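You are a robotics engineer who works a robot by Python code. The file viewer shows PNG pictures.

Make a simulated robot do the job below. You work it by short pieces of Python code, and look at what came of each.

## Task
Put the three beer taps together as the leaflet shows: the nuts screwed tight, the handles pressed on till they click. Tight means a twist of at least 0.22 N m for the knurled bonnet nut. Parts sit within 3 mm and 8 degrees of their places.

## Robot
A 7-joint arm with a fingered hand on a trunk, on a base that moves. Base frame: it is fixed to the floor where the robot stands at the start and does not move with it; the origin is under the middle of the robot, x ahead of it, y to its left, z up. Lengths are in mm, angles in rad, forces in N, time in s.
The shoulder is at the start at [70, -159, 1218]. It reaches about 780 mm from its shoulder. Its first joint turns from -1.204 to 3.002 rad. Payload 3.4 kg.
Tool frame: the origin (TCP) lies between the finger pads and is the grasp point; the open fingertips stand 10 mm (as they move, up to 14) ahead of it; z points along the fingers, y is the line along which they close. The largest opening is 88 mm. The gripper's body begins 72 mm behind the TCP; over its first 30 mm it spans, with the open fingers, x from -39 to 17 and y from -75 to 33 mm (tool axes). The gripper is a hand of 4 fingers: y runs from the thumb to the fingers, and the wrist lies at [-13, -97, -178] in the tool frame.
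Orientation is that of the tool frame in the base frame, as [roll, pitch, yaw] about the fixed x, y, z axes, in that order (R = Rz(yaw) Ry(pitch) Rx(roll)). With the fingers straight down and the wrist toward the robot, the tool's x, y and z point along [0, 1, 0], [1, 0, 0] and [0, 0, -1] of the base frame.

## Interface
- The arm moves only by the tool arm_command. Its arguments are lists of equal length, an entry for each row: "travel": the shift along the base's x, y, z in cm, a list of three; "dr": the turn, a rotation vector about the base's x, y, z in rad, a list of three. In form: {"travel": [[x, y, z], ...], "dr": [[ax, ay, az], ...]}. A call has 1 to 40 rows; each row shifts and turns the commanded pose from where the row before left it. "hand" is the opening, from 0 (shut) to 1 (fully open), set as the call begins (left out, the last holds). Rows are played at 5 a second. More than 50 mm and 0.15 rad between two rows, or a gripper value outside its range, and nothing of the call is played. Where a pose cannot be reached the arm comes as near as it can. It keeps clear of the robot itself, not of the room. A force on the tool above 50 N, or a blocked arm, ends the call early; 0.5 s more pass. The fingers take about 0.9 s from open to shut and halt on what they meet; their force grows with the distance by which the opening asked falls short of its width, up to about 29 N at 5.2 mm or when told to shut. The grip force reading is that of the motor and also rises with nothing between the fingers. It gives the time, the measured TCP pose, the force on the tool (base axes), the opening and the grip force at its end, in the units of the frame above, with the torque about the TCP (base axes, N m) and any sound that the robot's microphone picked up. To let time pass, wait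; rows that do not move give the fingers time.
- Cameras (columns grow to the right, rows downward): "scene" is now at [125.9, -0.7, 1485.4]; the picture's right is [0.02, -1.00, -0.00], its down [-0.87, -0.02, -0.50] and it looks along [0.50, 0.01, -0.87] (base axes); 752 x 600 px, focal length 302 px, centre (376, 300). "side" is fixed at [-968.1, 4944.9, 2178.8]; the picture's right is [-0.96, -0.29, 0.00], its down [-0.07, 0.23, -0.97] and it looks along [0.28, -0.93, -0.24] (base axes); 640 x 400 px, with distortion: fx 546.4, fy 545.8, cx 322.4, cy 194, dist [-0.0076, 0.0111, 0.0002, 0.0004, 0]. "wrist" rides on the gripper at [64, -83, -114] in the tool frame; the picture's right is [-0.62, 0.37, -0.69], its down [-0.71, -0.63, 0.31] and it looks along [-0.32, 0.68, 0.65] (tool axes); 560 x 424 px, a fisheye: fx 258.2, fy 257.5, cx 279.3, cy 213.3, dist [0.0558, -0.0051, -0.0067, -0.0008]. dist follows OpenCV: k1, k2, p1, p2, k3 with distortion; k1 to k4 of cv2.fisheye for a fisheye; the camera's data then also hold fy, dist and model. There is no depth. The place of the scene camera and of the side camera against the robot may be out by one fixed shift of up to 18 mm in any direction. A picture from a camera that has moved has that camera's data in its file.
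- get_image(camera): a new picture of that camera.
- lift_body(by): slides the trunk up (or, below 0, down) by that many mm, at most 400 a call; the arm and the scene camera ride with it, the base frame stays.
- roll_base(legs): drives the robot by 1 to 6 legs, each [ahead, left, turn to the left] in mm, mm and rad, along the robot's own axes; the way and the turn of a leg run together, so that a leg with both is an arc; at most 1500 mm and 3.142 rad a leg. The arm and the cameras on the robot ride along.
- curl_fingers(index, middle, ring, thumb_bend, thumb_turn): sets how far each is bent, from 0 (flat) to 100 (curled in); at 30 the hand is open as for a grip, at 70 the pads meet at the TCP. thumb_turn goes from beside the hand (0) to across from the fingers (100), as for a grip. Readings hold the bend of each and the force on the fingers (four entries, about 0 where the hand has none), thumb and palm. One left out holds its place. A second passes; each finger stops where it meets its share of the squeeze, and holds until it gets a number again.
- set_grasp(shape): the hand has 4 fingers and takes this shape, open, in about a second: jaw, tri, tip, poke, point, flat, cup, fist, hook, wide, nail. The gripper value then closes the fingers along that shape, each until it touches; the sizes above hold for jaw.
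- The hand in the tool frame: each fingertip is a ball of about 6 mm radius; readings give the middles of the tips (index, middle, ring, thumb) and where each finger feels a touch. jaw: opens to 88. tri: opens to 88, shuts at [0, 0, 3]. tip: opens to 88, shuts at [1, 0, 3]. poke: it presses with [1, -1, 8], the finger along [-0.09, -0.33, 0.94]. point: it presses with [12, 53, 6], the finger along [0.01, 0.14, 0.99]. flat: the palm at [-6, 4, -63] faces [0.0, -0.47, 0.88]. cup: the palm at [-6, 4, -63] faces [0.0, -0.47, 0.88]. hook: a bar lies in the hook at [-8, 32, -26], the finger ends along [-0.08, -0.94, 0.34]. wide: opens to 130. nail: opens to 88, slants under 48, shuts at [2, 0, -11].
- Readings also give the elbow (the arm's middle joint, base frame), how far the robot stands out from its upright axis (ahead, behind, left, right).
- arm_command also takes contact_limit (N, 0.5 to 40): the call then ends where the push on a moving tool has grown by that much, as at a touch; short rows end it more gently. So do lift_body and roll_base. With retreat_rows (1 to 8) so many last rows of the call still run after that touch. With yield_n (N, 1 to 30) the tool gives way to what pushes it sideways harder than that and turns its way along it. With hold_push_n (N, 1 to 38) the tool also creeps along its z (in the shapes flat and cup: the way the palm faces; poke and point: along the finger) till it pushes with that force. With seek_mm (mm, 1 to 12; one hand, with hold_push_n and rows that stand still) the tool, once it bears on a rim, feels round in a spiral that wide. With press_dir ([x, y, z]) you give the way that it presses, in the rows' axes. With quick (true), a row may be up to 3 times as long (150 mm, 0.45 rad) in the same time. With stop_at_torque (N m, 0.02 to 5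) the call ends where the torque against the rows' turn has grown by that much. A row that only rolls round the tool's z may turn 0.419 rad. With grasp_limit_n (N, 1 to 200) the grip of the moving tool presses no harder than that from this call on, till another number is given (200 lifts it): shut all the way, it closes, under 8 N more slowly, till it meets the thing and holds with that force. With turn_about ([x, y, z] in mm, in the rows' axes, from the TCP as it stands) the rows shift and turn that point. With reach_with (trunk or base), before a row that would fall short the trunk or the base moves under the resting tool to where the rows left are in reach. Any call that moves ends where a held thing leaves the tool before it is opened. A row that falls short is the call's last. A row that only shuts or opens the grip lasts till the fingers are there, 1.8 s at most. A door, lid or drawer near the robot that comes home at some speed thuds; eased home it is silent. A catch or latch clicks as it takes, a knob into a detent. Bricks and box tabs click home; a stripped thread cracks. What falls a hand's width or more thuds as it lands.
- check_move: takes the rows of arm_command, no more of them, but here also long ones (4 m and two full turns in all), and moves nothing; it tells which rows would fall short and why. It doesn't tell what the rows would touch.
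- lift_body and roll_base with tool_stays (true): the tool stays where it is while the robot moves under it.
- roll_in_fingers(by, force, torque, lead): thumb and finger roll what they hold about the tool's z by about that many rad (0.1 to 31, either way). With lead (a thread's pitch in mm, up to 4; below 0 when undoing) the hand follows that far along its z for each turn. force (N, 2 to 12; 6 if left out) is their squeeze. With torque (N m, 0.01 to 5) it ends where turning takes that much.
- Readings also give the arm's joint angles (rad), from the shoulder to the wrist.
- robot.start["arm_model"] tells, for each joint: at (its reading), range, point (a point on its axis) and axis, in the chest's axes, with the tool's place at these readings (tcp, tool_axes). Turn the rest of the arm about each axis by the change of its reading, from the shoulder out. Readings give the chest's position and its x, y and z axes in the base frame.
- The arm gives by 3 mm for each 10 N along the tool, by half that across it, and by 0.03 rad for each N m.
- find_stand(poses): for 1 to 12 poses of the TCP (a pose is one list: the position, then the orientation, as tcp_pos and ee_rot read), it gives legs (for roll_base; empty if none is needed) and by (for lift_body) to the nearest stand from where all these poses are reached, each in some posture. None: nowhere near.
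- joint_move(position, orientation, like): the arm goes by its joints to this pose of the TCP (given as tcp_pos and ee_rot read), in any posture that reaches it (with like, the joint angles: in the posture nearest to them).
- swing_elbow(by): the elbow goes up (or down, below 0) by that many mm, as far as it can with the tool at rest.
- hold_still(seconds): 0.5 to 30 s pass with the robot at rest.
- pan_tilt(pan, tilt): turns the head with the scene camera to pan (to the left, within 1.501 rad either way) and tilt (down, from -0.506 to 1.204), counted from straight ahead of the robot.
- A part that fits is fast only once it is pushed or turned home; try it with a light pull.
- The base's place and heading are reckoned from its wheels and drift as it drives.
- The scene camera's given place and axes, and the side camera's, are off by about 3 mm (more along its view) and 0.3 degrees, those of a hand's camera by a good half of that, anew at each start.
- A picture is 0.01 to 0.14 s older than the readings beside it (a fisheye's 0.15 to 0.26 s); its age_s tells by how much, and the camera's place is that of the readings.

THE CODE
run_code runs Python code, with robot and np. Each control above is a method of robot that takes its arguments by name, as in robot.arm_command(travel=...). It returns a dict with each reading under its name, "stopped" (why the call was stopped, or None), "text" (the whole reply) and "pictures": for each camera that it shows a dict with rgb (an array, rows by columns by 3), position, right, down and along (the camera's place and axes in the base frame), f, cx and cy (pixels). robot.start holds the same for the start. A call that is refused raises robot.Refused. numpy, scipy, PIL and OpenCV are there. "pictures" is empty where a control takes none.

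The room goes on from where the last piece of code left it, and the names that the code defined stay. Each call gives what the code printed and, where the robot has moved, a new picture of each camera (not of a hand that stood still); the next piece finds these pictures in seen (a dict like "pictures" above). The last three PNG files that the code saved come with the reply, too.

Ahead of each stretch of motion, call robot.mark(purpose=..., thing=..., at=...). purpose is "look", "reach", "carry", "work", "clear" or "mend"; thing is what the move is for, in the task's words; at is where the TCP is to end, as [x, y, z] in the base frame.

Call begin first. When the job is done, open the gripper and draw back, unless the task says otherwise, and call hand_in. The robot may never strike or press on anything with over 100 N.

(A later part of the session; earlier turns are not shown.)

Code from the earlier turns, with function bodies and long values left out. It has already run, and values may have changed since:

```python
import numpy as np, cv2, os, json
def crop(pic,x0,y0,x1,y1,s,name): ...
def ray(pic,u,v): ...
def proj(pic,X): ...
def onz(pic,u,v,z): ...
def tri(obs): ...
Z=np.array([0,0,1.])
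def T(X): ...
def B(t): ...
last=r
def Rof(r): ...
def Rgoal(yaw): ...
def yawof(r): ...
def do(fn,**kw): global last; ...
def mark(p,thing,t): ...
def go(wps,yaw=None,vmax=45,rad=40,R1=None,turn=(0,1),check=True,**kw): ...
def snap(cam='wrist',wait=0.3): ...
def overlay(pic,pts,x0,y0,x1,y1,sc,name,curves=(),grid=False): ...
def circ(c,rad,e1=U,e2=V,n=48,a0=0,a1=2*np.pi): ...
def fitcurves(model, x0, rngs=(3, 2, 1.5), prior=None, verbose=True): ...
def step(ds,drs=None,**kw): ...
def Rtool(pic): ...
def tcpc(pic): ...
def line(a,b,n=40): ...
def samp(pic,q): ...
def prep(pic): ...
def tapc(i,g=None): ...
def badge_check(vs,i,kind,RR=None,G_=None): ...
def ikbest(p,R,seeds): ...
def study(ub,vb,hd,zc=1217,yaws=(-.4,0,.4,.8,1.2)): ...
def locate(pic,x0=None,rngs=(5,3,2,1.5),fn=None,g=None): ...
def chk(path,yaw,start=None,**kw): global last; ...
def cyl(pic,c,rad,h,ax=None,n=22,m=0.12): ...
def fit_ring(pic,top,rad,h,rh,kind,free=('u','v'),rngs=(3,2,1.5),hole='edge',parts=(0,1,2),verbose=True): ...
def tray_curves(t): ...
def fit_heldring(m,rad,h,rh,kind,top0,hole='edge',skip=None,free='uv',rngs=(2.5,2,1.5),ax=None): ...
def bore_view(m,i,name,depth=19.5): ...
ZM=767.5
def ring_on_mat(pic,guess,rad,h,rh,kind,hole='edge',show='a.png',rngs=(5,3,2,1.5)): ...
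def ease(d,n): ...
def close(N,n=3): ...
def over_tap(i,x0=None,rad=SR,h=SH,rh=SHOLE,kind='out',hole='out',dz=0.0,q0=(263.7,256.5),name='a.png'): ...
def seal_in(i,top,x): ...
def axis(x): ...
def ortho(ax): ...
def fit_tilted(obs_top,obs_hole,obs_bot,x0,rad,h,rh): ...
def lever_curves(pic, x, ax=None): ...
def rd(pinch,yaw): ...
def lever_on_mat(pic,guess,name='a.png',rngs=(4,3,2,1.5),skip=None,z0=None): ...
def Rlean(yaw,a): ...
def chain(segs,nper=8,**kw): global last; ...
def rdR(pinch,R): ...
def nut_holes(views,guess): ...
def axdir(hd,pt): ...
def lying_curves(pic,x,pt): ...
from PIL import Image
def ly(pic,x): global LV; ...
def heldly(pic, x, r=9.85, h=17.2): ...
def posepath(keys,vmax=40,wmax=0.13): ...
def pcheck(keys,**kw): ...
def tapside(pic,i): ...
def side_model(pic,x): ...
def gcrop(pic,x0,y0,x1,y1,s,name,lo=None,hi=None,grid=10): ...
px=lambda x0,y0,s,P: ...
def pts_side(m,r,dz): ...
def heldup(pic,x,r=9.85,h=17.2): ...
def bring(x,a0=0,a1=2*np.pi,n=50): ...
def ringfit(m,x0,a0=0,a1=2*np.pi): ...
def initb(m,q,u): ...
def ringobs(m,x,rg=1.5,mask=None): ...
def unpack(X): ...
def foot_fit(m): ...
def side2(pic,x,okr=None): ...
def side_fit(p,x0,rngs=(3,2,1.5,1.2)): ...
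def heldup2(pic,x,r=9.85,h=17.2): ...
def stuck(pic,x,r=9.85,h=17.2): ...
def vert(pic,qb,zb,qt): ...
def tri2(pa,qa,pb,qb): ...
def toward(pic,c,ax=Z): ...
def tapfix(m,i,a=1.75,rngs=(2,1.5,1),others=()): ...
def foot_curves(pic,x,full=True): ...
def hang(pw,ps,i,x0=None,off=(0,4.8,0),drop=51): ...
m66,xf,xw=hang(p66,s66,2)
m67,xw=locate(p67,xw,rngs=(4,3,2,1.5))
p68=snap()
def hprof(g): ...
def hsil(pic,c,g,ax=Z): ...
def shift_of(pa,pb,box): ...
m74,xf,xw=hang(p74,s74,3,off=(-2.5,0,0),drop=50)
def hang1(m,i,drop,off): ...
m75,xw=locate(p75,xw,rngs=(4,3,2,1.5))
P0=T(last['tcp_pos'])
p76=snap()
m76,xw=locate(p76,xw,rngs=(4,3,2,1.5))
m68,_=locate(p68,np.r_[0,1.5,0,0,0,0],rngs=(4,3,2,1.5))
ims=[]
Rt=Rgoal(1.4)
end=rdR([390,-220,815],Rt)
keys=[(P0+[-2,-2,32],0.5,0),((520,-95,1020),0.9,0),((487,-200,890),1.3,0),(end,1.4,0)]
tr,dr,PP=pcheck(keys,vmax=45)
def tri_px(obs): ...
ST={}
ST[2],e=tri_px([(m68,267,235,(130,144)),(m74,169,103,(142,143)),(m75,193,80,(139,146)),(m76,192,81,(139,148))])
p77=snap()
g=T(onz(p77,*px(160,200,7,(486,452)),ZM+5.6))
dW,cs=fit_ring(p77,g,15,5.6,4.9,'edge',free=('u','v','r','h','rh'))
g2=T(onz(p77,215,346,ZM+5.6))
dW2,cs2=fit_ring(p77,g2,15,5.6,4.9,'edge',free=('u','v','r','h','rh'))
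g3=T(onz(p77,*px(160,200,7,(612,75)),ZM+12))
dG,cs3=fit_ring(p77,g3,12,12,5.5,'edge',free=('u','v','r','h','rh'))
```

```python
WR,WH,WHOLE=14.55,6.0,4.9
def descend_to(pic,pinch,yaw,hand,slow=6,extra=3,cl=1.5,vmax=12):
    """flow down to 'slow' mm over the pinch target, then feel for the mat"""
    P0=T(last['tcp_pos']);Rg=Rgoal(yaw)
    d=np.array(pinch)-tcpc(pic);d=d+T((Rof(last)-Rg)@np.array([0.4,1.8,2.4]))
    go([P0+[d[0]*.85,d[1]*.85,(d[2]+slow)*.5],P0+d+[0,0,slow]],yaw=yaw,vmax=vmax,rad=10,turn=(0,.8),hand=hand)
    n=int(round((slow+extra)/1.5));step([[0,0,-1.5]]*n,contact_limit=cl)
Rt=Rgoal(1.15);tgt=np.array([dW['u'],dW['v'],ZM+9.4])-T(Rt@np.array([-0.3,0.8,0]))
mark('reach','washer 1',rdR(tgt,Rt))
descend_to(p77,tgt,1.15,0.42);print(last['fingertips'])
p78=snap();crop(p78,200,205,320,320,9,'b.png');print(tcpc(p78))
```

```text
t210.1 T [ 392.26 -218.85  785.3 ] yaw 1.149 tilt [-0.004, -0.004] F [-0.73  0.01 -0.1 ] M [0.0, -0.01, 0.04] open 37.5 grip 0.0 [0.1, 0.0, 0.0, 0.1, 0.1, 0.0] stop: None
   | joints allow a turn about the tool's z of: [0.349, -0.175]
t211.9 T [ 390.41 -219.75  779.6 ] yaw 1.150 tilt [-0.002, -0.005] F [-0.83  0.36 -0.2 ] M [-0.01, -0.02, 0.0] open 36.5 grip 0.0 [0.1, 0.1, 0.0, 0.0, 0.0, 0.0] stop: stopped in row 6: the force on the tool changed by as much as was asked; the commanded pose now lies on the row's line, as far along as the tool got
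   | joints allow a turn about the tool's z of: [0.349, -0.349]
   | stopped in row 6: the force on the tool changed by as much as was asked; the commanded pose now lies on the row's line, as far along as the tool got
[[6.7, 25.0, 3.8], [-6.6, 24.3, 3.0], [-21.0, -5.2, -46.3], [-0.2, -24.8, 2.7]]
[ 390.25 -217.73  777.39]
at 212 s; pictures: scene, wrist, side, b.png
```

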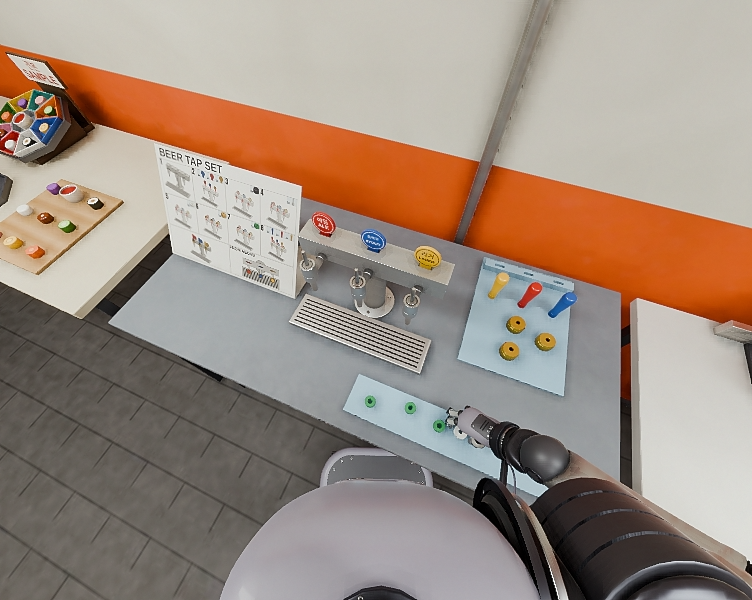

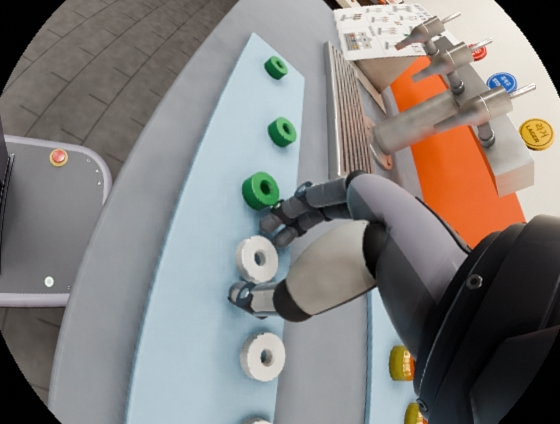

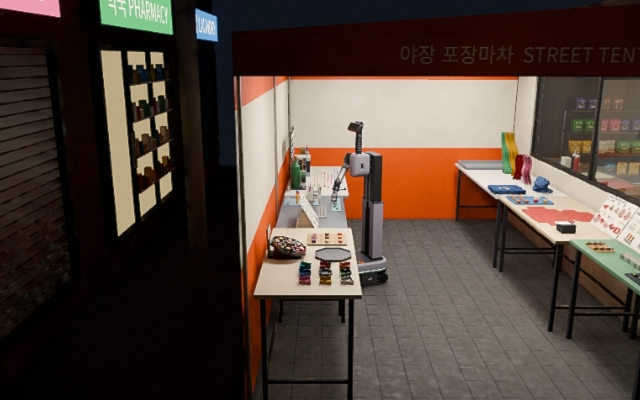

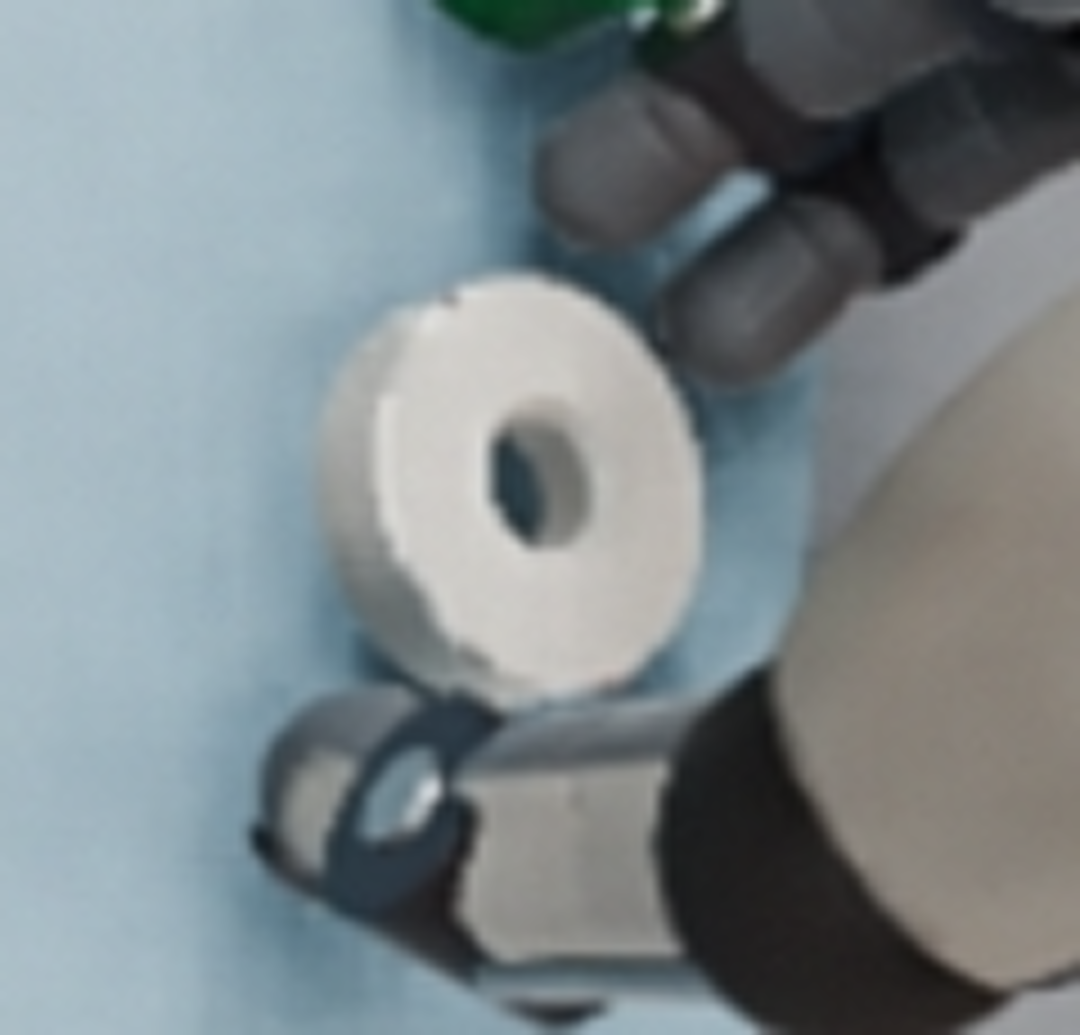

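```python
close(4)
p79=snap();crop(p79,200,205,320,320,9,'b.png')
```

```text
t213.4 T [ 391.18 -219.98  780.8 ] yaw 1.150 tilt [-0.001, -0.006] F [-0.12  0.98 -0.8 ] M [-0.01, 0.0, -0.02] open 22.1 grip 3.7 [2.0, 2.5, 0.1, 0.1, 3.5, 0.0] stop: None
   | mean force: [0.17, 0.04, 0.22]
   | touch: [[6.7, 11.4, 4.5], [-6.5, 12.1, 3.8], -, [-1.2, -15.3, 4.6]]
   | joints allow a turn about the tool's z of: [0.349, -0.349]
   tips [[7.5, 16.3, 3.3], [-7.5, 16.5, 3.3], [-21.1, -5.1, -50.9], [0.1, -18.4, 1.3]]
at 213 s; pictures: scene, wrist, side, b.png
```

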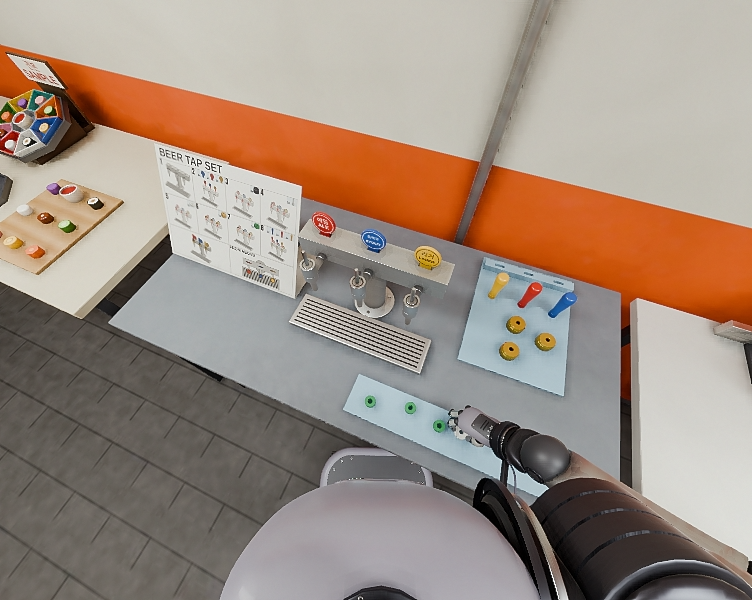

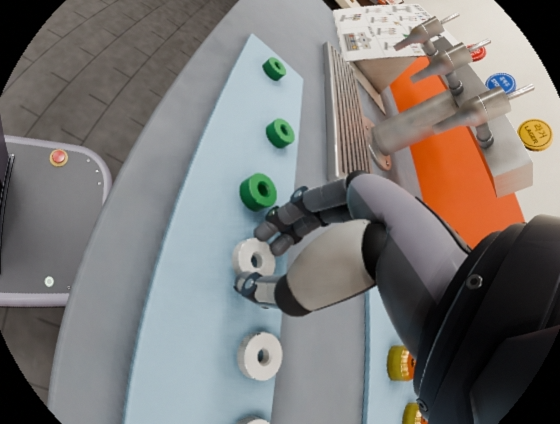

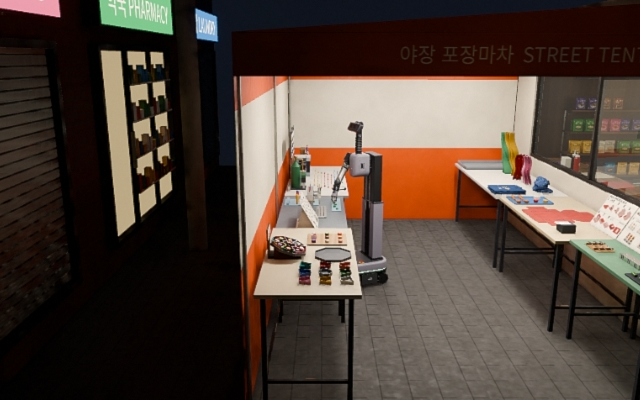

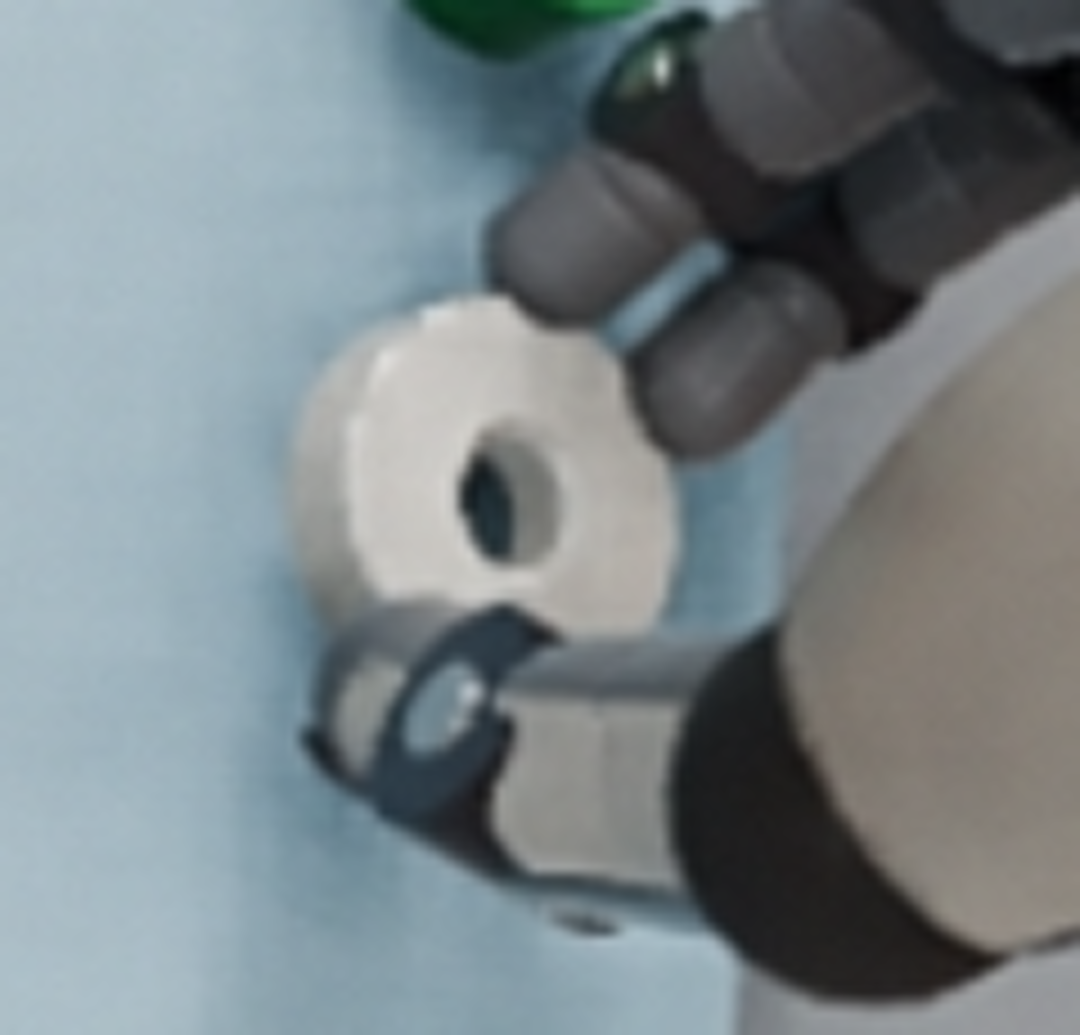

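```python
mark('reach','washer 1',T(last['tcp_pos'])+[0,0,-3])
step([[0,0,0]]*2,hand=0.37)
step([[0,0,-1.5],[0,0,-1.0],[0,0,0],[0,0,0],[0,0,0]],hold_push_n=2.5)
step([[0,0,0]]*3,hand=0,grasp_limit_n=4,hold_push_n=2.5);print(last['fingertips'])
p80=snap();crop(p80,200,205,320,320,9,'b.png');print(tcpc(p80))
```

```text
t214.7 T [ 391.02 -220.14  780.5 ] yaw 1.150 tilt [-0.002, -0.005] F [0.8  0.91 0.1 ] M [0.0, 0.02, -0.02] open 31.7 grip 0.1 [0.0, 0.0, 0.0, 0.1, 0.1, 0.0] stop: None
   | mean force: [-0.04, 0.21, 0.3]
   | joints allow a turn about the tool's z of: [0.349, -0.349]
t216.2 T [ 391.23 -219.47  778.5 ] yaw 1.150 tilt [-0.001, -0.004] F [0.88 0.15 2.8 ] M [0.03, 0.03, 0.03] open 33.3 grip 0.1 [0.9, 0.4, 0.0, 0.1, 0.6, 0.0] stop: None
   | mean force: [-0.11, -0.17, 3.34]
   | touch: [[10.4, 22.9, 10.2], [-11.0, 21.3, 9.8], -, [3.5, -25.9, 10.0]]
   | joints allow a turn about the tool's z of: [0.349, -0.349]
t217.7 T [ 391.27 -220.01  778.5 ] yaw 1.150 tilt [-0.001, -0.006] F [0.01 1.04 1.2 ] M [0.01, 0.02, 0.01] open 24.1 grip 3.2 [1.3, 3.0, 0.1, 0.1, 3.8, 0.0] stop: None
   | mean force: [-0.19, -0.3, 2.55]
   | touch: [[4.6, 11.4, 3.0], [-7.2, 14.0, 5.1], -, [-0.3, -15.2, 3.4]]
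   | joints allow a turn about the tool's z of: [0.349, -0.349]
[[6.7, 17.2, 3.5], [-6.5, 16.7, 2.6], [-21.3, -4.9, -50.7], [0.3, -19.5, 2.3]]
[ 391.11 -218.18  774.43]
at 218 s; pictures: scene, wrist, side, b.png
```

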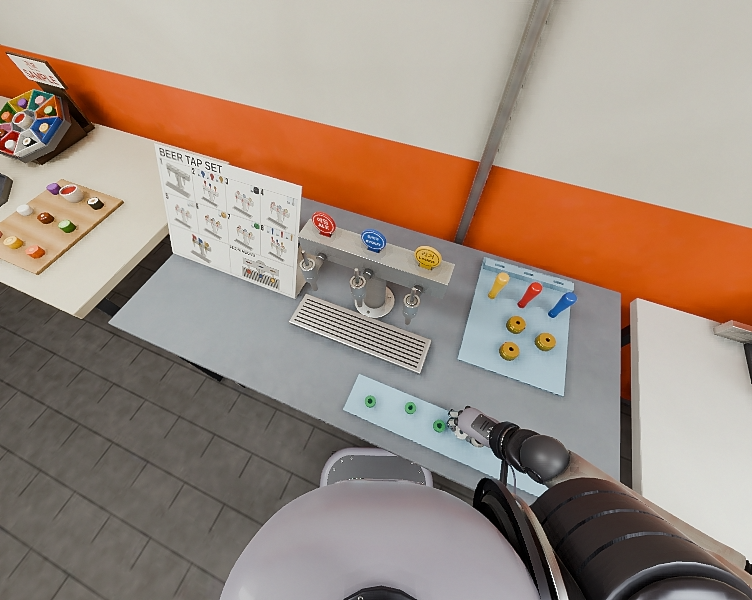

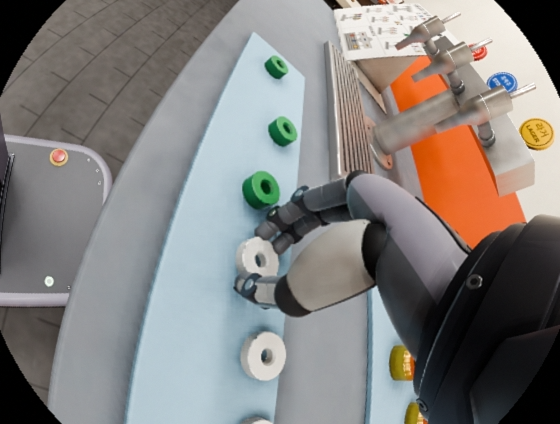

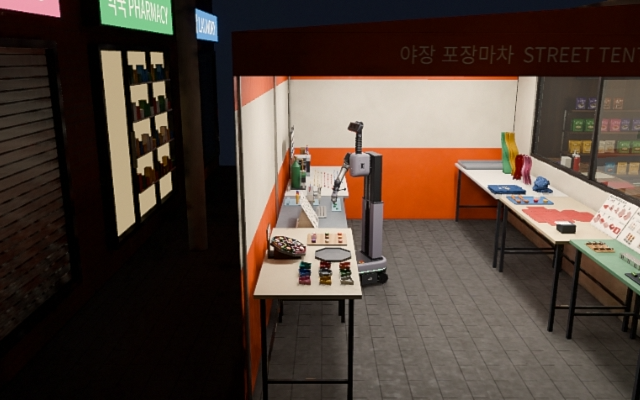

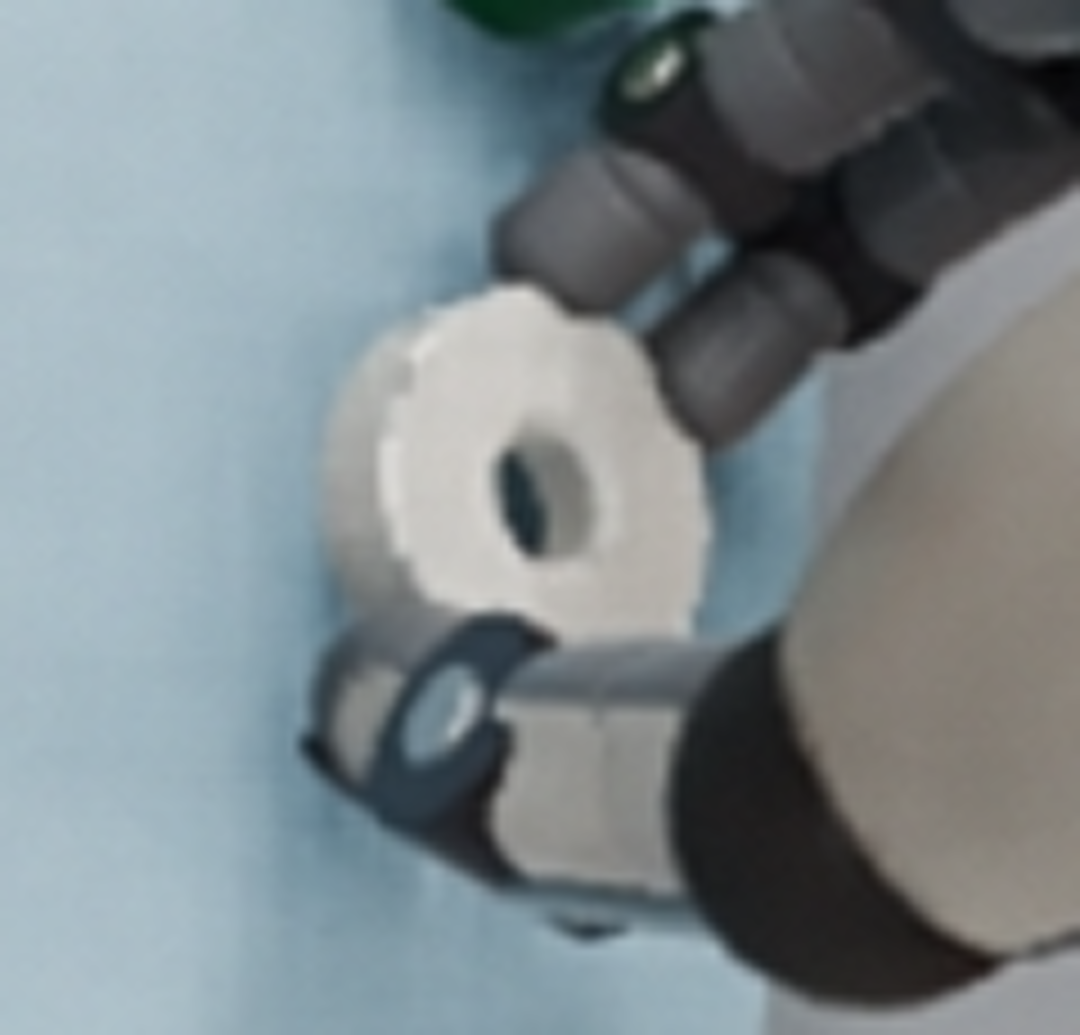

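```python
ST[3]=tapc(3)+[0.5,0.65,41.2]
TH_TRI=[[232,284],[238,272],[252,271],[262,274],[300,270],[300,330],[232,303]]
def held_ring(m,dist,rad,h,rh,q0,hole='edge',kind='edge',name=None,skip=None):
    """top centre of a held ring, at a known distance from the camera"""
    prep(m);o,d=ray(m,*q0);c0=o+d*dist;e1=np.cross(d,Z);e1/=np.linalg.norm(e1);e2=np.cross(d,e1);ax=-Rtool(m)[:,2]
    poly=np.array(skip or TH_TRI,np.int32);fing=np.array([[254,225],[256,236],[268,243],[277,256],[300,256],[300,200]],np.int32)
    def cs(x):
        c=c0+x[0]*e1+x[1]*e2;a,b=cyl(m,c,rad+x[2],h+x[3],ax);return [a,b,circ(c,rh+x[4],*ortho(ax),n=20)]
    ms=[np.array([cv2.pointPolygonTest(poly,(float(a),float(b)),False)<0 and cv2.pointPolygonTest(fing,(float(a),float(b)),False)<0 for a,b in proj(m,C)]) for C in cs(np.zeros(5))]
    f=lambda x:[(m,C[ok],k) for C,ok,k in zip(cs(x),ms,(kind,kind,hole)) if ok.sum()>3]
    x=fitcurves(f,np.zeros(5),rngs=(2.5,2,1.5,1),prior=lambda x:x[2:]*2,verbose=False);c=c0+x[0]*e1+x[1]*e2
    if name:overlay(m,[c],215,215,305,305,11,name,[C for _,C,k in f(x)])
    print('held',T(c),'px',proj(m,c).round(2),'dims',x[2:].round(2),'tool',(Rtool(m).T@(c-B(tcpc(m)))).round(2));return T(c)
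held_ring(p80,158.2,WR,WH,WHOLE,(260.3,259.7),name='a.png')
P0=T(last['tcp_pos']);Rt=Rgoal(1.3);end=rdR(ST[1]+[0,-1.5,7.6+6],Rt)
keys=[(P0+[3,0,25],1.15,0),((470,-205,875),1.25,0),((505,-95,1005),1.3,0),((525,50,1048),1.3,0),((542,160,1045),1.3,0),(end,1.3,0)]
tr,dr,PP=pcheck(keys,vmax=42);print(PP.round(0).tolist())
```

```text
held [ 390.38 -219.3   773.39] px [260.47 259.78] dims [ 0.08 -0.07 -0.5 ] tool [ 0.2  -1.32  1.04]
17 every row is in reach
fingertips at the last pose, as now bent (base frame): [[459.0, 362.0, 1027.0], [473.0, 362.0, 1027.0], [488.0, 341.0, 1081.0], [467.0, 326.0, 1028.0]]
[[391.0, -220.0, 778.0], [392.0, -220.0, 795.0], [406.0, -219.0, 824.0], [436.0, -215.0, 850.0], [468.0, -206.0, 873.0], [490.0, -190.0, 902.0], [500.0, -168.0, 935.0], [504.0, -142.0, 965.0], [504.0, -112.0, 993.0], [506.0, -78.0, 1015.0], [510.0, -41.0, 1030.0], [516.0, -2.0, 1040.0], [523.0, 37.0, 1046.0], [529.0, 77.0, 1051.0], [535.0, 117.0, 1052.0], [541.0, 156.0, 1046.0], [546.0, 181.0, 1037.0], [548.0, 193.0, 1031.0]]
at 218 s; pictures: scene, wrist, side, a.png
```

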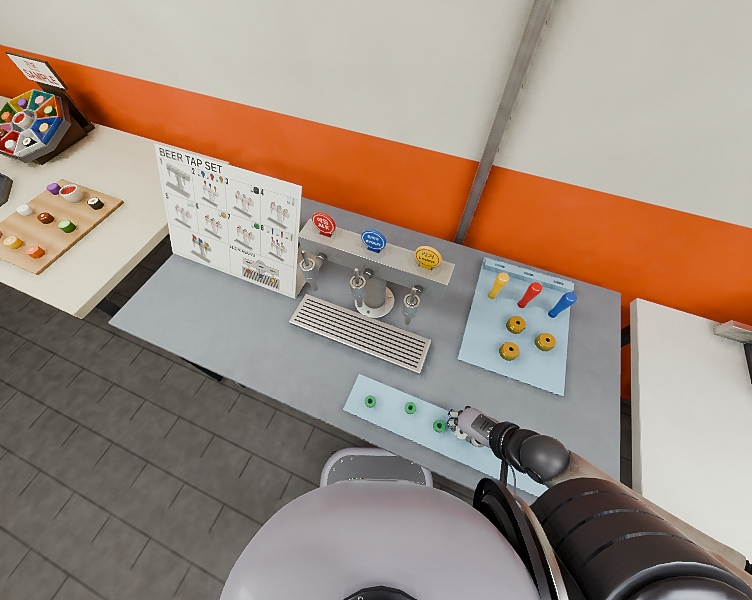

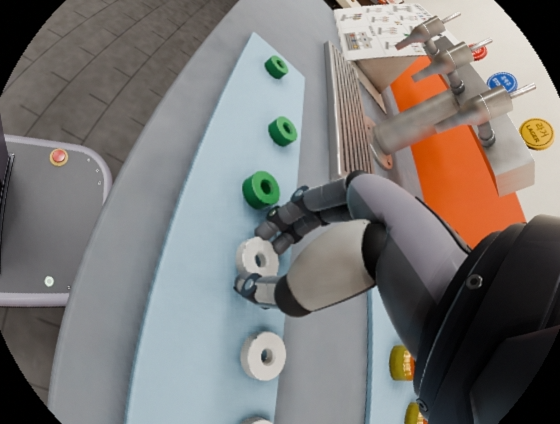

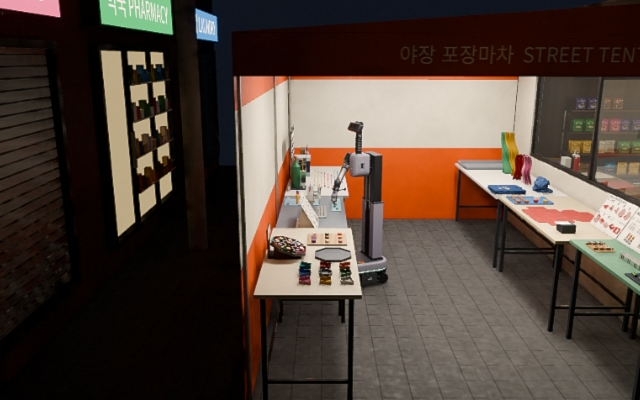

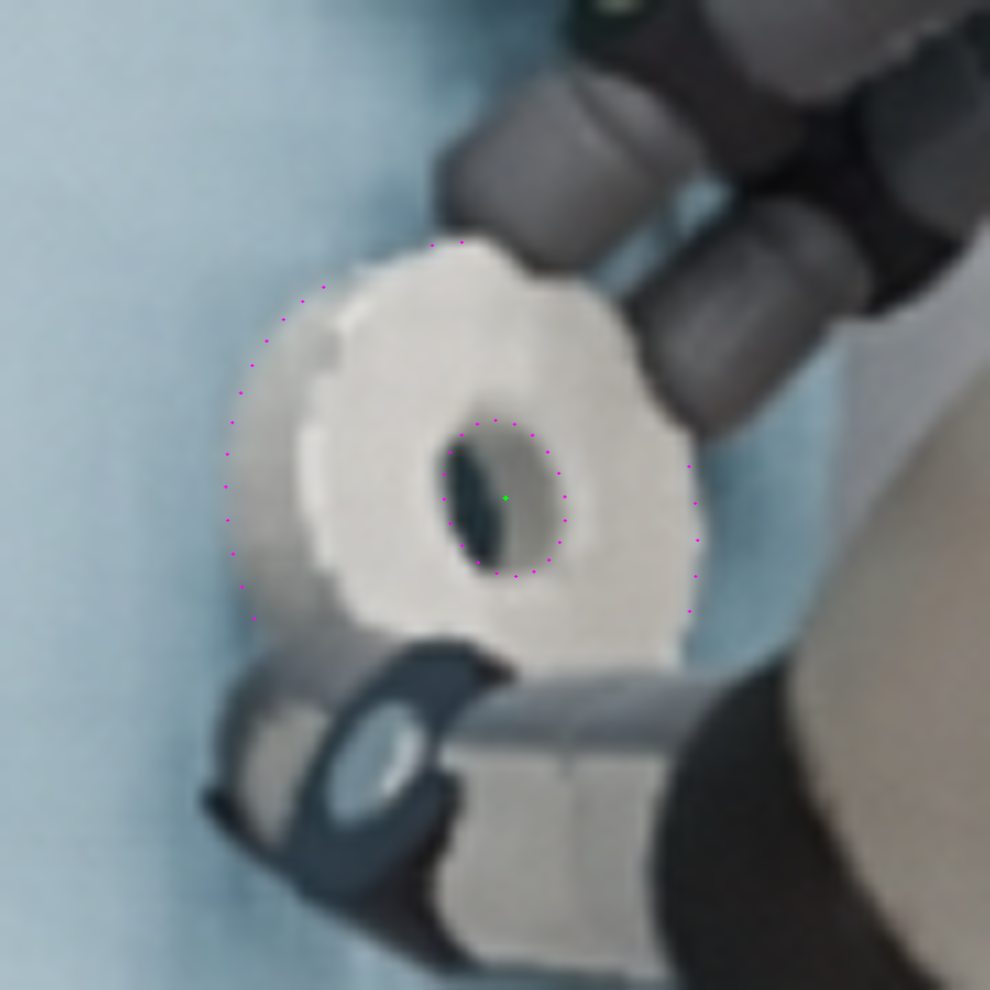

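```python
mark('carry','washer 1',end)
do('arm_command',travel=tr,dr=dr);print(last['fingertips'])
def over_stem(i,dist,rad,h,rh,q0,x0=None,**kw):
    p=snap();m,x=locate(p,np.r_[0,1.5,0,0,0,0] if x0 is None else x0,rngs=(4,3,2,1.5));m,cw=tapfix(m,i,a=1.3)
    c=held_ring(m,dist,rad,h,rh,q0,name='a.png',**kw);d=ST[i]-(c-[0,0,h]);print('bottom to stem top',d)
    overlay(m,[B(ST[i])],170,200,310,320,8,'b.png',cw+[line(B(tapc(i))+sg*4*toward(m,B(ST[i]))[1],B(ST[i])+sg*3.6*toward(m,B(ST[i]))[1],14) for sg in(1,-1)])
    return m,x,d
m81,xw,d=over_stem(1,158.2,WR,WH,WHOLE,(260.5,259.8))
```

```text
t222.3 T [ 549.8   193.51 1030.9 ] yaw 1.296 tilt [-0.007, 0.0] F [-0.04  1.58  0.  ] M [0.04, 0.01, 0.03] open 22.5 grip 4.2 [1.2, 2.6, 0.0, 0.1, 3.7, 0.1] stop: None
   | touch: [[4.6, 12.7, 3.4], [-5.6, 13.1, 2.6], -, [-1.0, -13.8, 2.9]]
   | joints allow a turn about the tool's z of: [2.094, -1.396]
[[7.4, 15.8, 3.6], [-6.5, 16.7, 2.6], [-20.7, -3.4, -52.4], [0.3, -19.5, 2.3]]
view corr [ 1.14  2.34 -0.36] [-0.15 -0.6   2.  ] med 0.27
fit [-0.01 -0.21  0.04 -0.3 ] med px 0.13
held [ 548.57  195.86 1026.67] px [261.05 261.01] dims [ 0.15 -0.11 -0.5 ] tool [-0.49 -1.73  0.93]
bottom to stem top [-0.46  0.95 -5.38]
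at 222 s; pictures: scene, wrist, side, a.png, b.png
```

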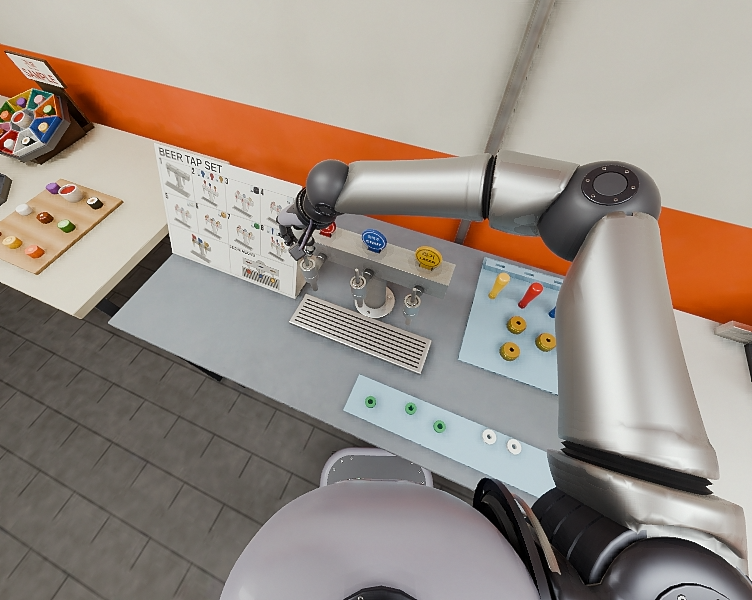

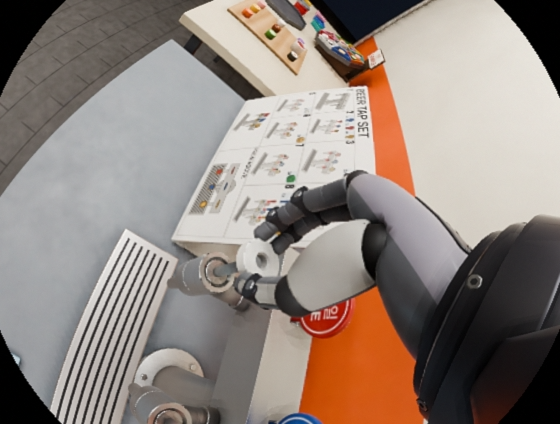

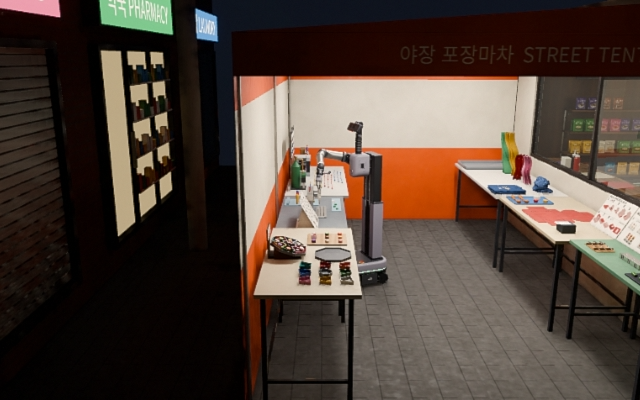

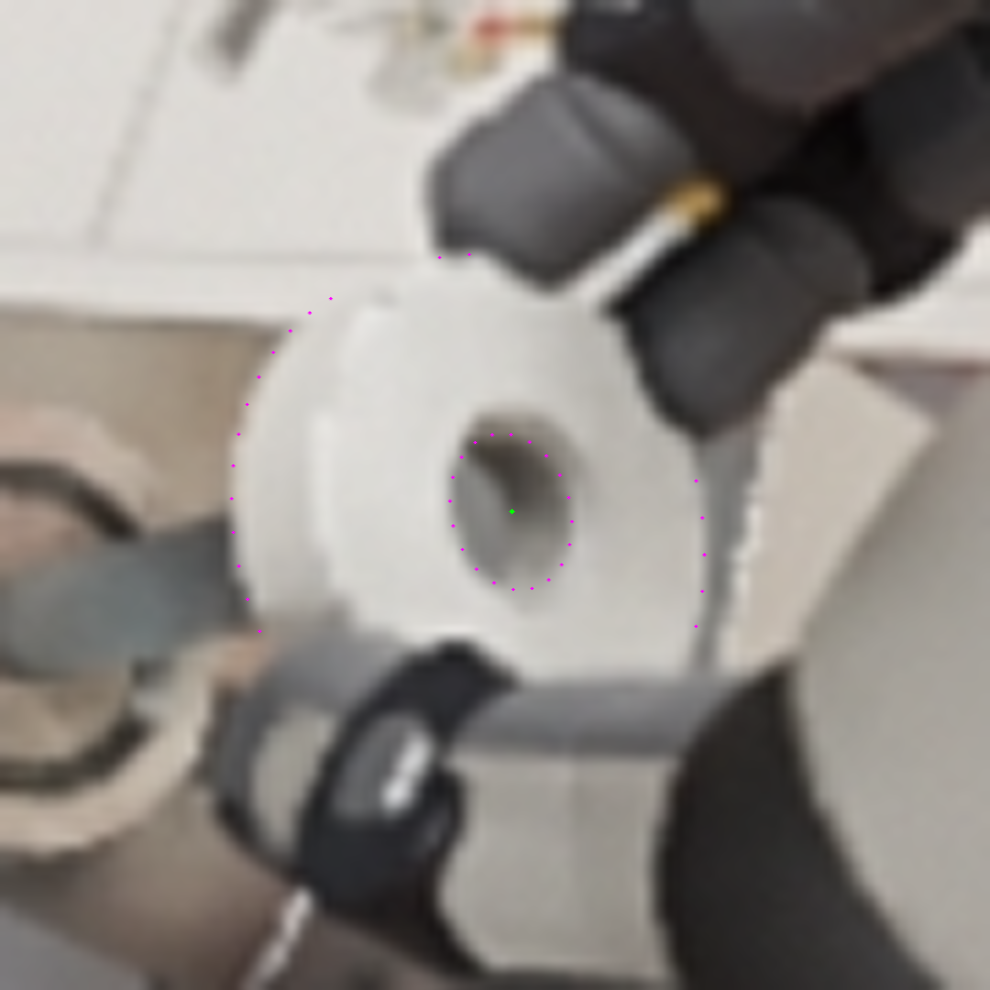

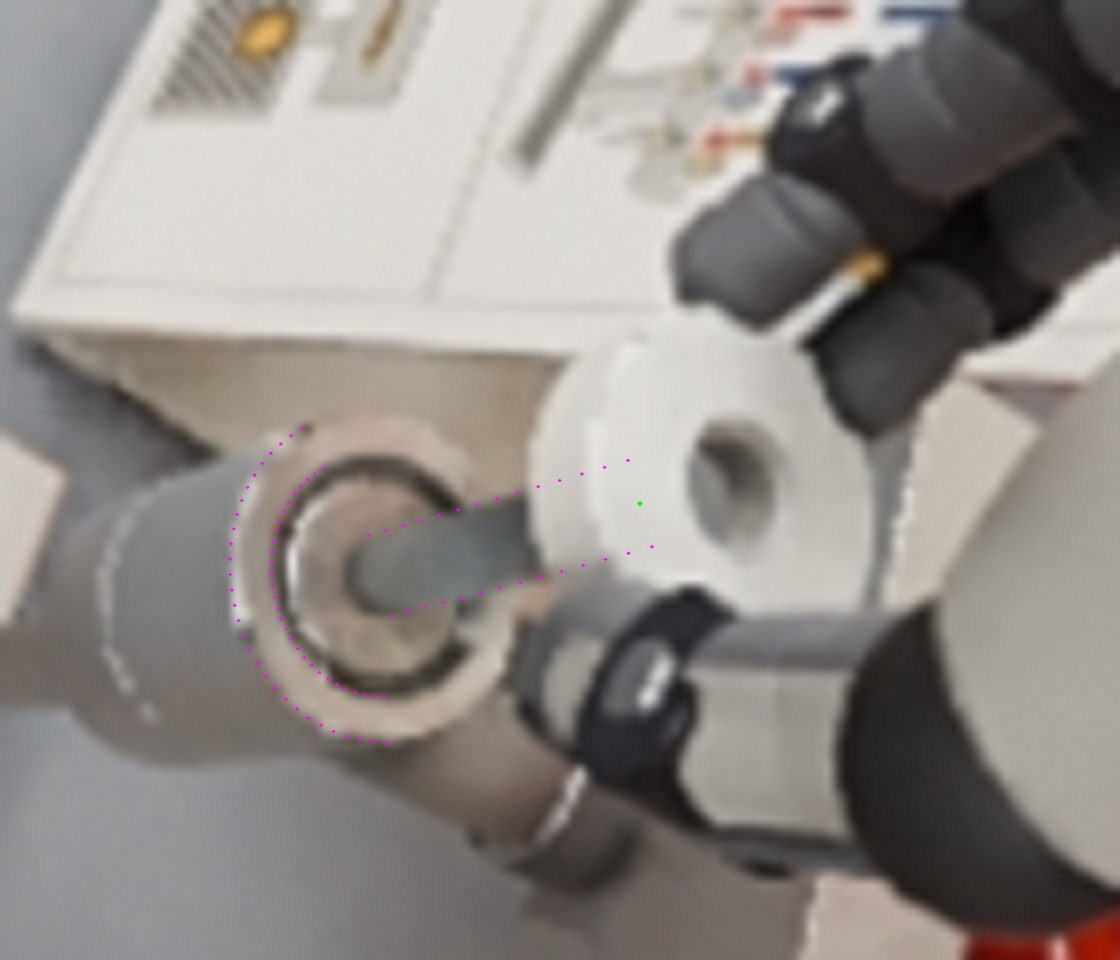

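```python
def thread_on(d,length,cl=2.0,last_slow=True):
    gap=-d[2];r=[[d[0]*.7,d[1]*.7,-gap*.25],[d[0]*.3,d[1]*.3,-gap*.4],[0,0,-gap*.35],[0,0,-2],[0,0,-2],[0,0,-3],[0,0,-4]];rest=length-11-4.5
    n=int(np.ceil(rest/5));r+=[[0,0,-rest/n]]*n+[[0,0,-2.5],[0,0,-2]]
    return step(r,contact_limit=cl)
P0=T(last['tcp_pos']);mark('carry','washer 1',P0+d+[0,0,-41])
thread_on(d,41.0);print(P0-T(last['tcp_pos']))
p82=snap();crop(p82,190,200,320,320,9,'b.png')
```

```text
t225.7 T [546.84 194.42 985.1 ] yaw 1.299 tilt [-0.007, -0.003] F [1.8  0.08 0.9 ] M [-0.03, 0.01, -0.01] open 22.5 grip 3.4 [1.2, 2.9, 0.0, 0.0, 3.6, 0.0] stop: None
   | touch: [[5.1, 11.9, 3.1], [-6.3, 13.0, 3.1], -, [-1.3, -14.6, 2.6]]
   | joints allow a turn about the tool's z of: [1.92, -1.396]
[ 2.96 -0.91 45.8 ]
at 226 s; pictures: scene, wrist, side, b.png
```

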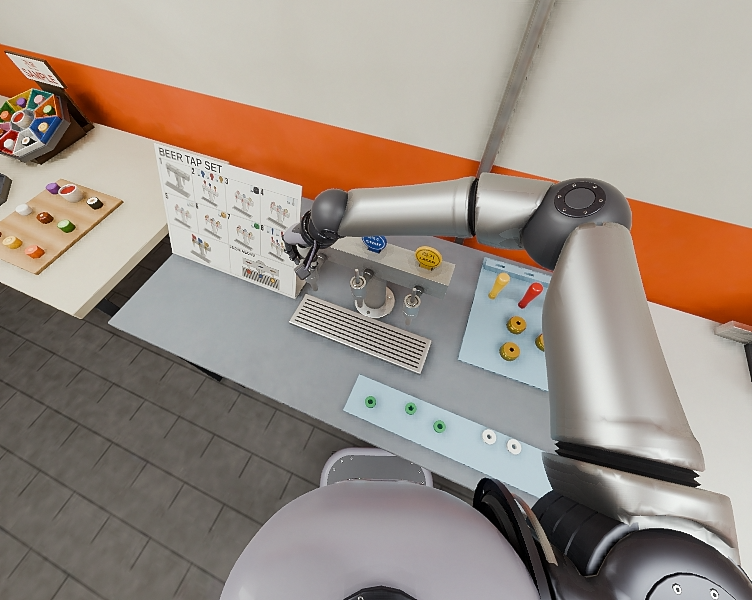

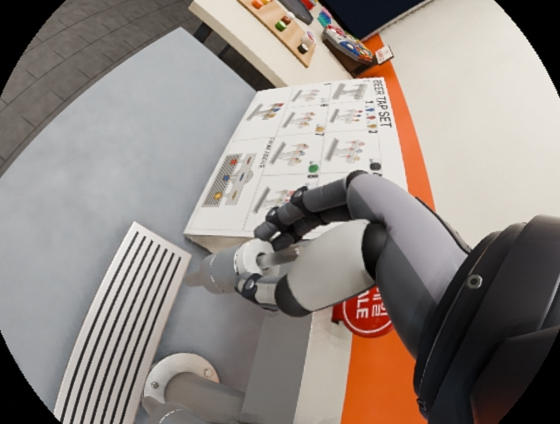

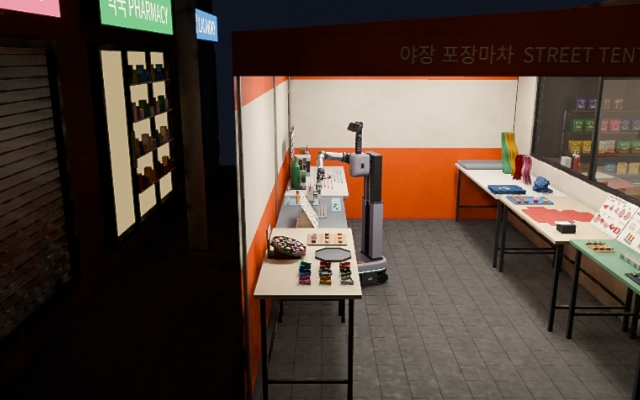

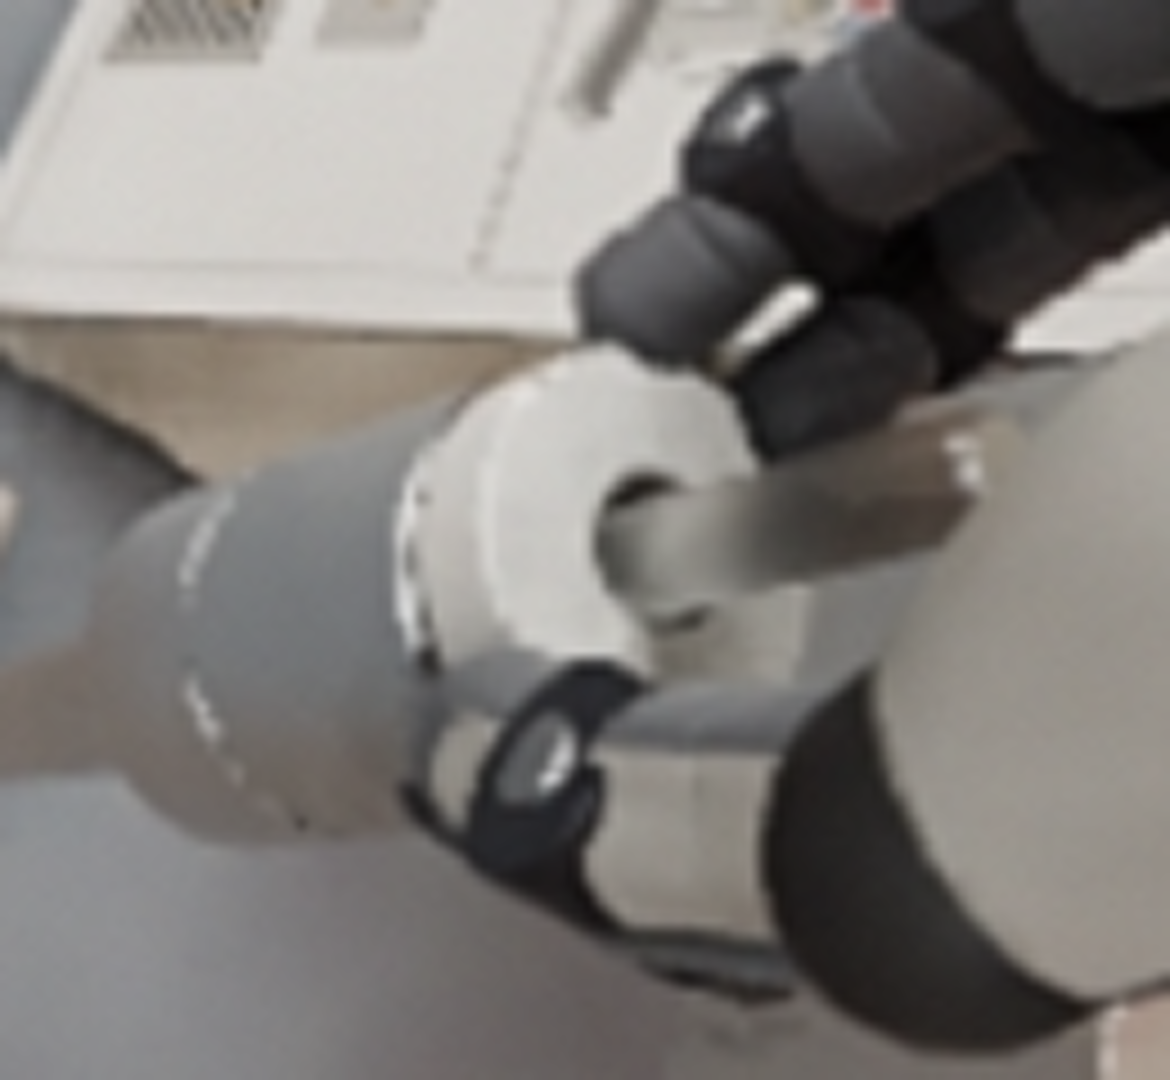

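```python
def leave(hand,keys,nwait=2,vmax=45,**kw):
    tr,dr,PP=posepath(keys,vmax=vmax);tr=[[0,0,0]]*nwait+tr;dr=[[0,0,0]]*nwait+dr
    t=robot.check_move(travel=tr,dr=dr)['text']
    if not t.startswith('every row'):print(t);raise RuntimeError('check')
    print(PP.round(0).tolist());return do('arm_command',travel=tr,dr=dr,hand=hand,**kw)
def back_to_near(i,end,yaw=1.3,rise=48):
    P0=T(last['tcp_pos']);y0=yawof(last);ks=[(P0+[0,0,rise*.55],y0,0),(P0+[-5,-10,rise+6],y0,0)]
    if i==1: ks+=[((522,60,1046),yaw,0)]
    if i<3: ks+=[((506,-90,1008),yaw,0)]
    else: ks+=[((514,-105,1010),yaw,0)]
    return ks+[((488,-215,885),yaw,0),(end,yaw,0)]
end=rdR([403,-276,800],Rgoal(1.3));mark('reach','washer 2',end)
leave(0.46,back_to_near(1,end))
p83=snap();s83=snap('scene',0);prep(p83)
def ring_here(p,guess,r,h,rh,name='a.png',kind='edge'):
    prep(p);top,cs=fit_heldring(p,r,h,rh,kind,np.r_[guess[:2],ZM+h],skip=[[225,292],[234,281],[252,280],[262,284],[300,278],[300,330],[225,310]],rngs=(5,3,2,1.5))
    overlay(p,[],185,205,305,325,8,name,cs);print('top',top,'rel',top-tcpc(p));return top
w=ring_here(p83,(403,-275.5),WR,WH,4.5);crop(s83,285,235,335,290,16,'c.png')
```

```text
[[547.0, 194.0, 985.0], [547.0, 195.0, 1002.0], [543.0, 187.0, 1035.0], [534.0, 152.0, 1057.0], [528.0, 109.0, 1056.0], [523.0, 67.0, 1047.0], [518.0, 25.0, 1040.0], [512.0, -18.0, 1032.0], [508.0, -60.0, 1021.0], [506.0, -99.0, 1003.0], [506.0, -133.0, 977.0], [504.0, -164.0, 946.0], [499.0, -192.0, 914.0], [486.0, -218.0, 881.0], [463.0, -240.0, 852.0], [434.0, -260.0, 826.0], [413.0, -272.0, 810.0], [403.0, -278.0, 802.0]]
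t231.7 T [ 401.72 -278.52  800.6 ] yaw 1.299 tilt [0.004, 0.003] F [0.05 0.51 0.3 ] M [-0.02, -0.01, 0.0] open 39.3 grip 0.1 [0.0, 0.1, 0.0, 0.0, 0.0, 0.1] stop: None
   | joints allow a turn about the tool's z of: [0.698, -4.712]
top [ 402.85 -274.9   773.5 ] rel [  1.91   1.83 -24.36]
at 232 s; pictures: scene, wrist, side, a.png, c.png
```

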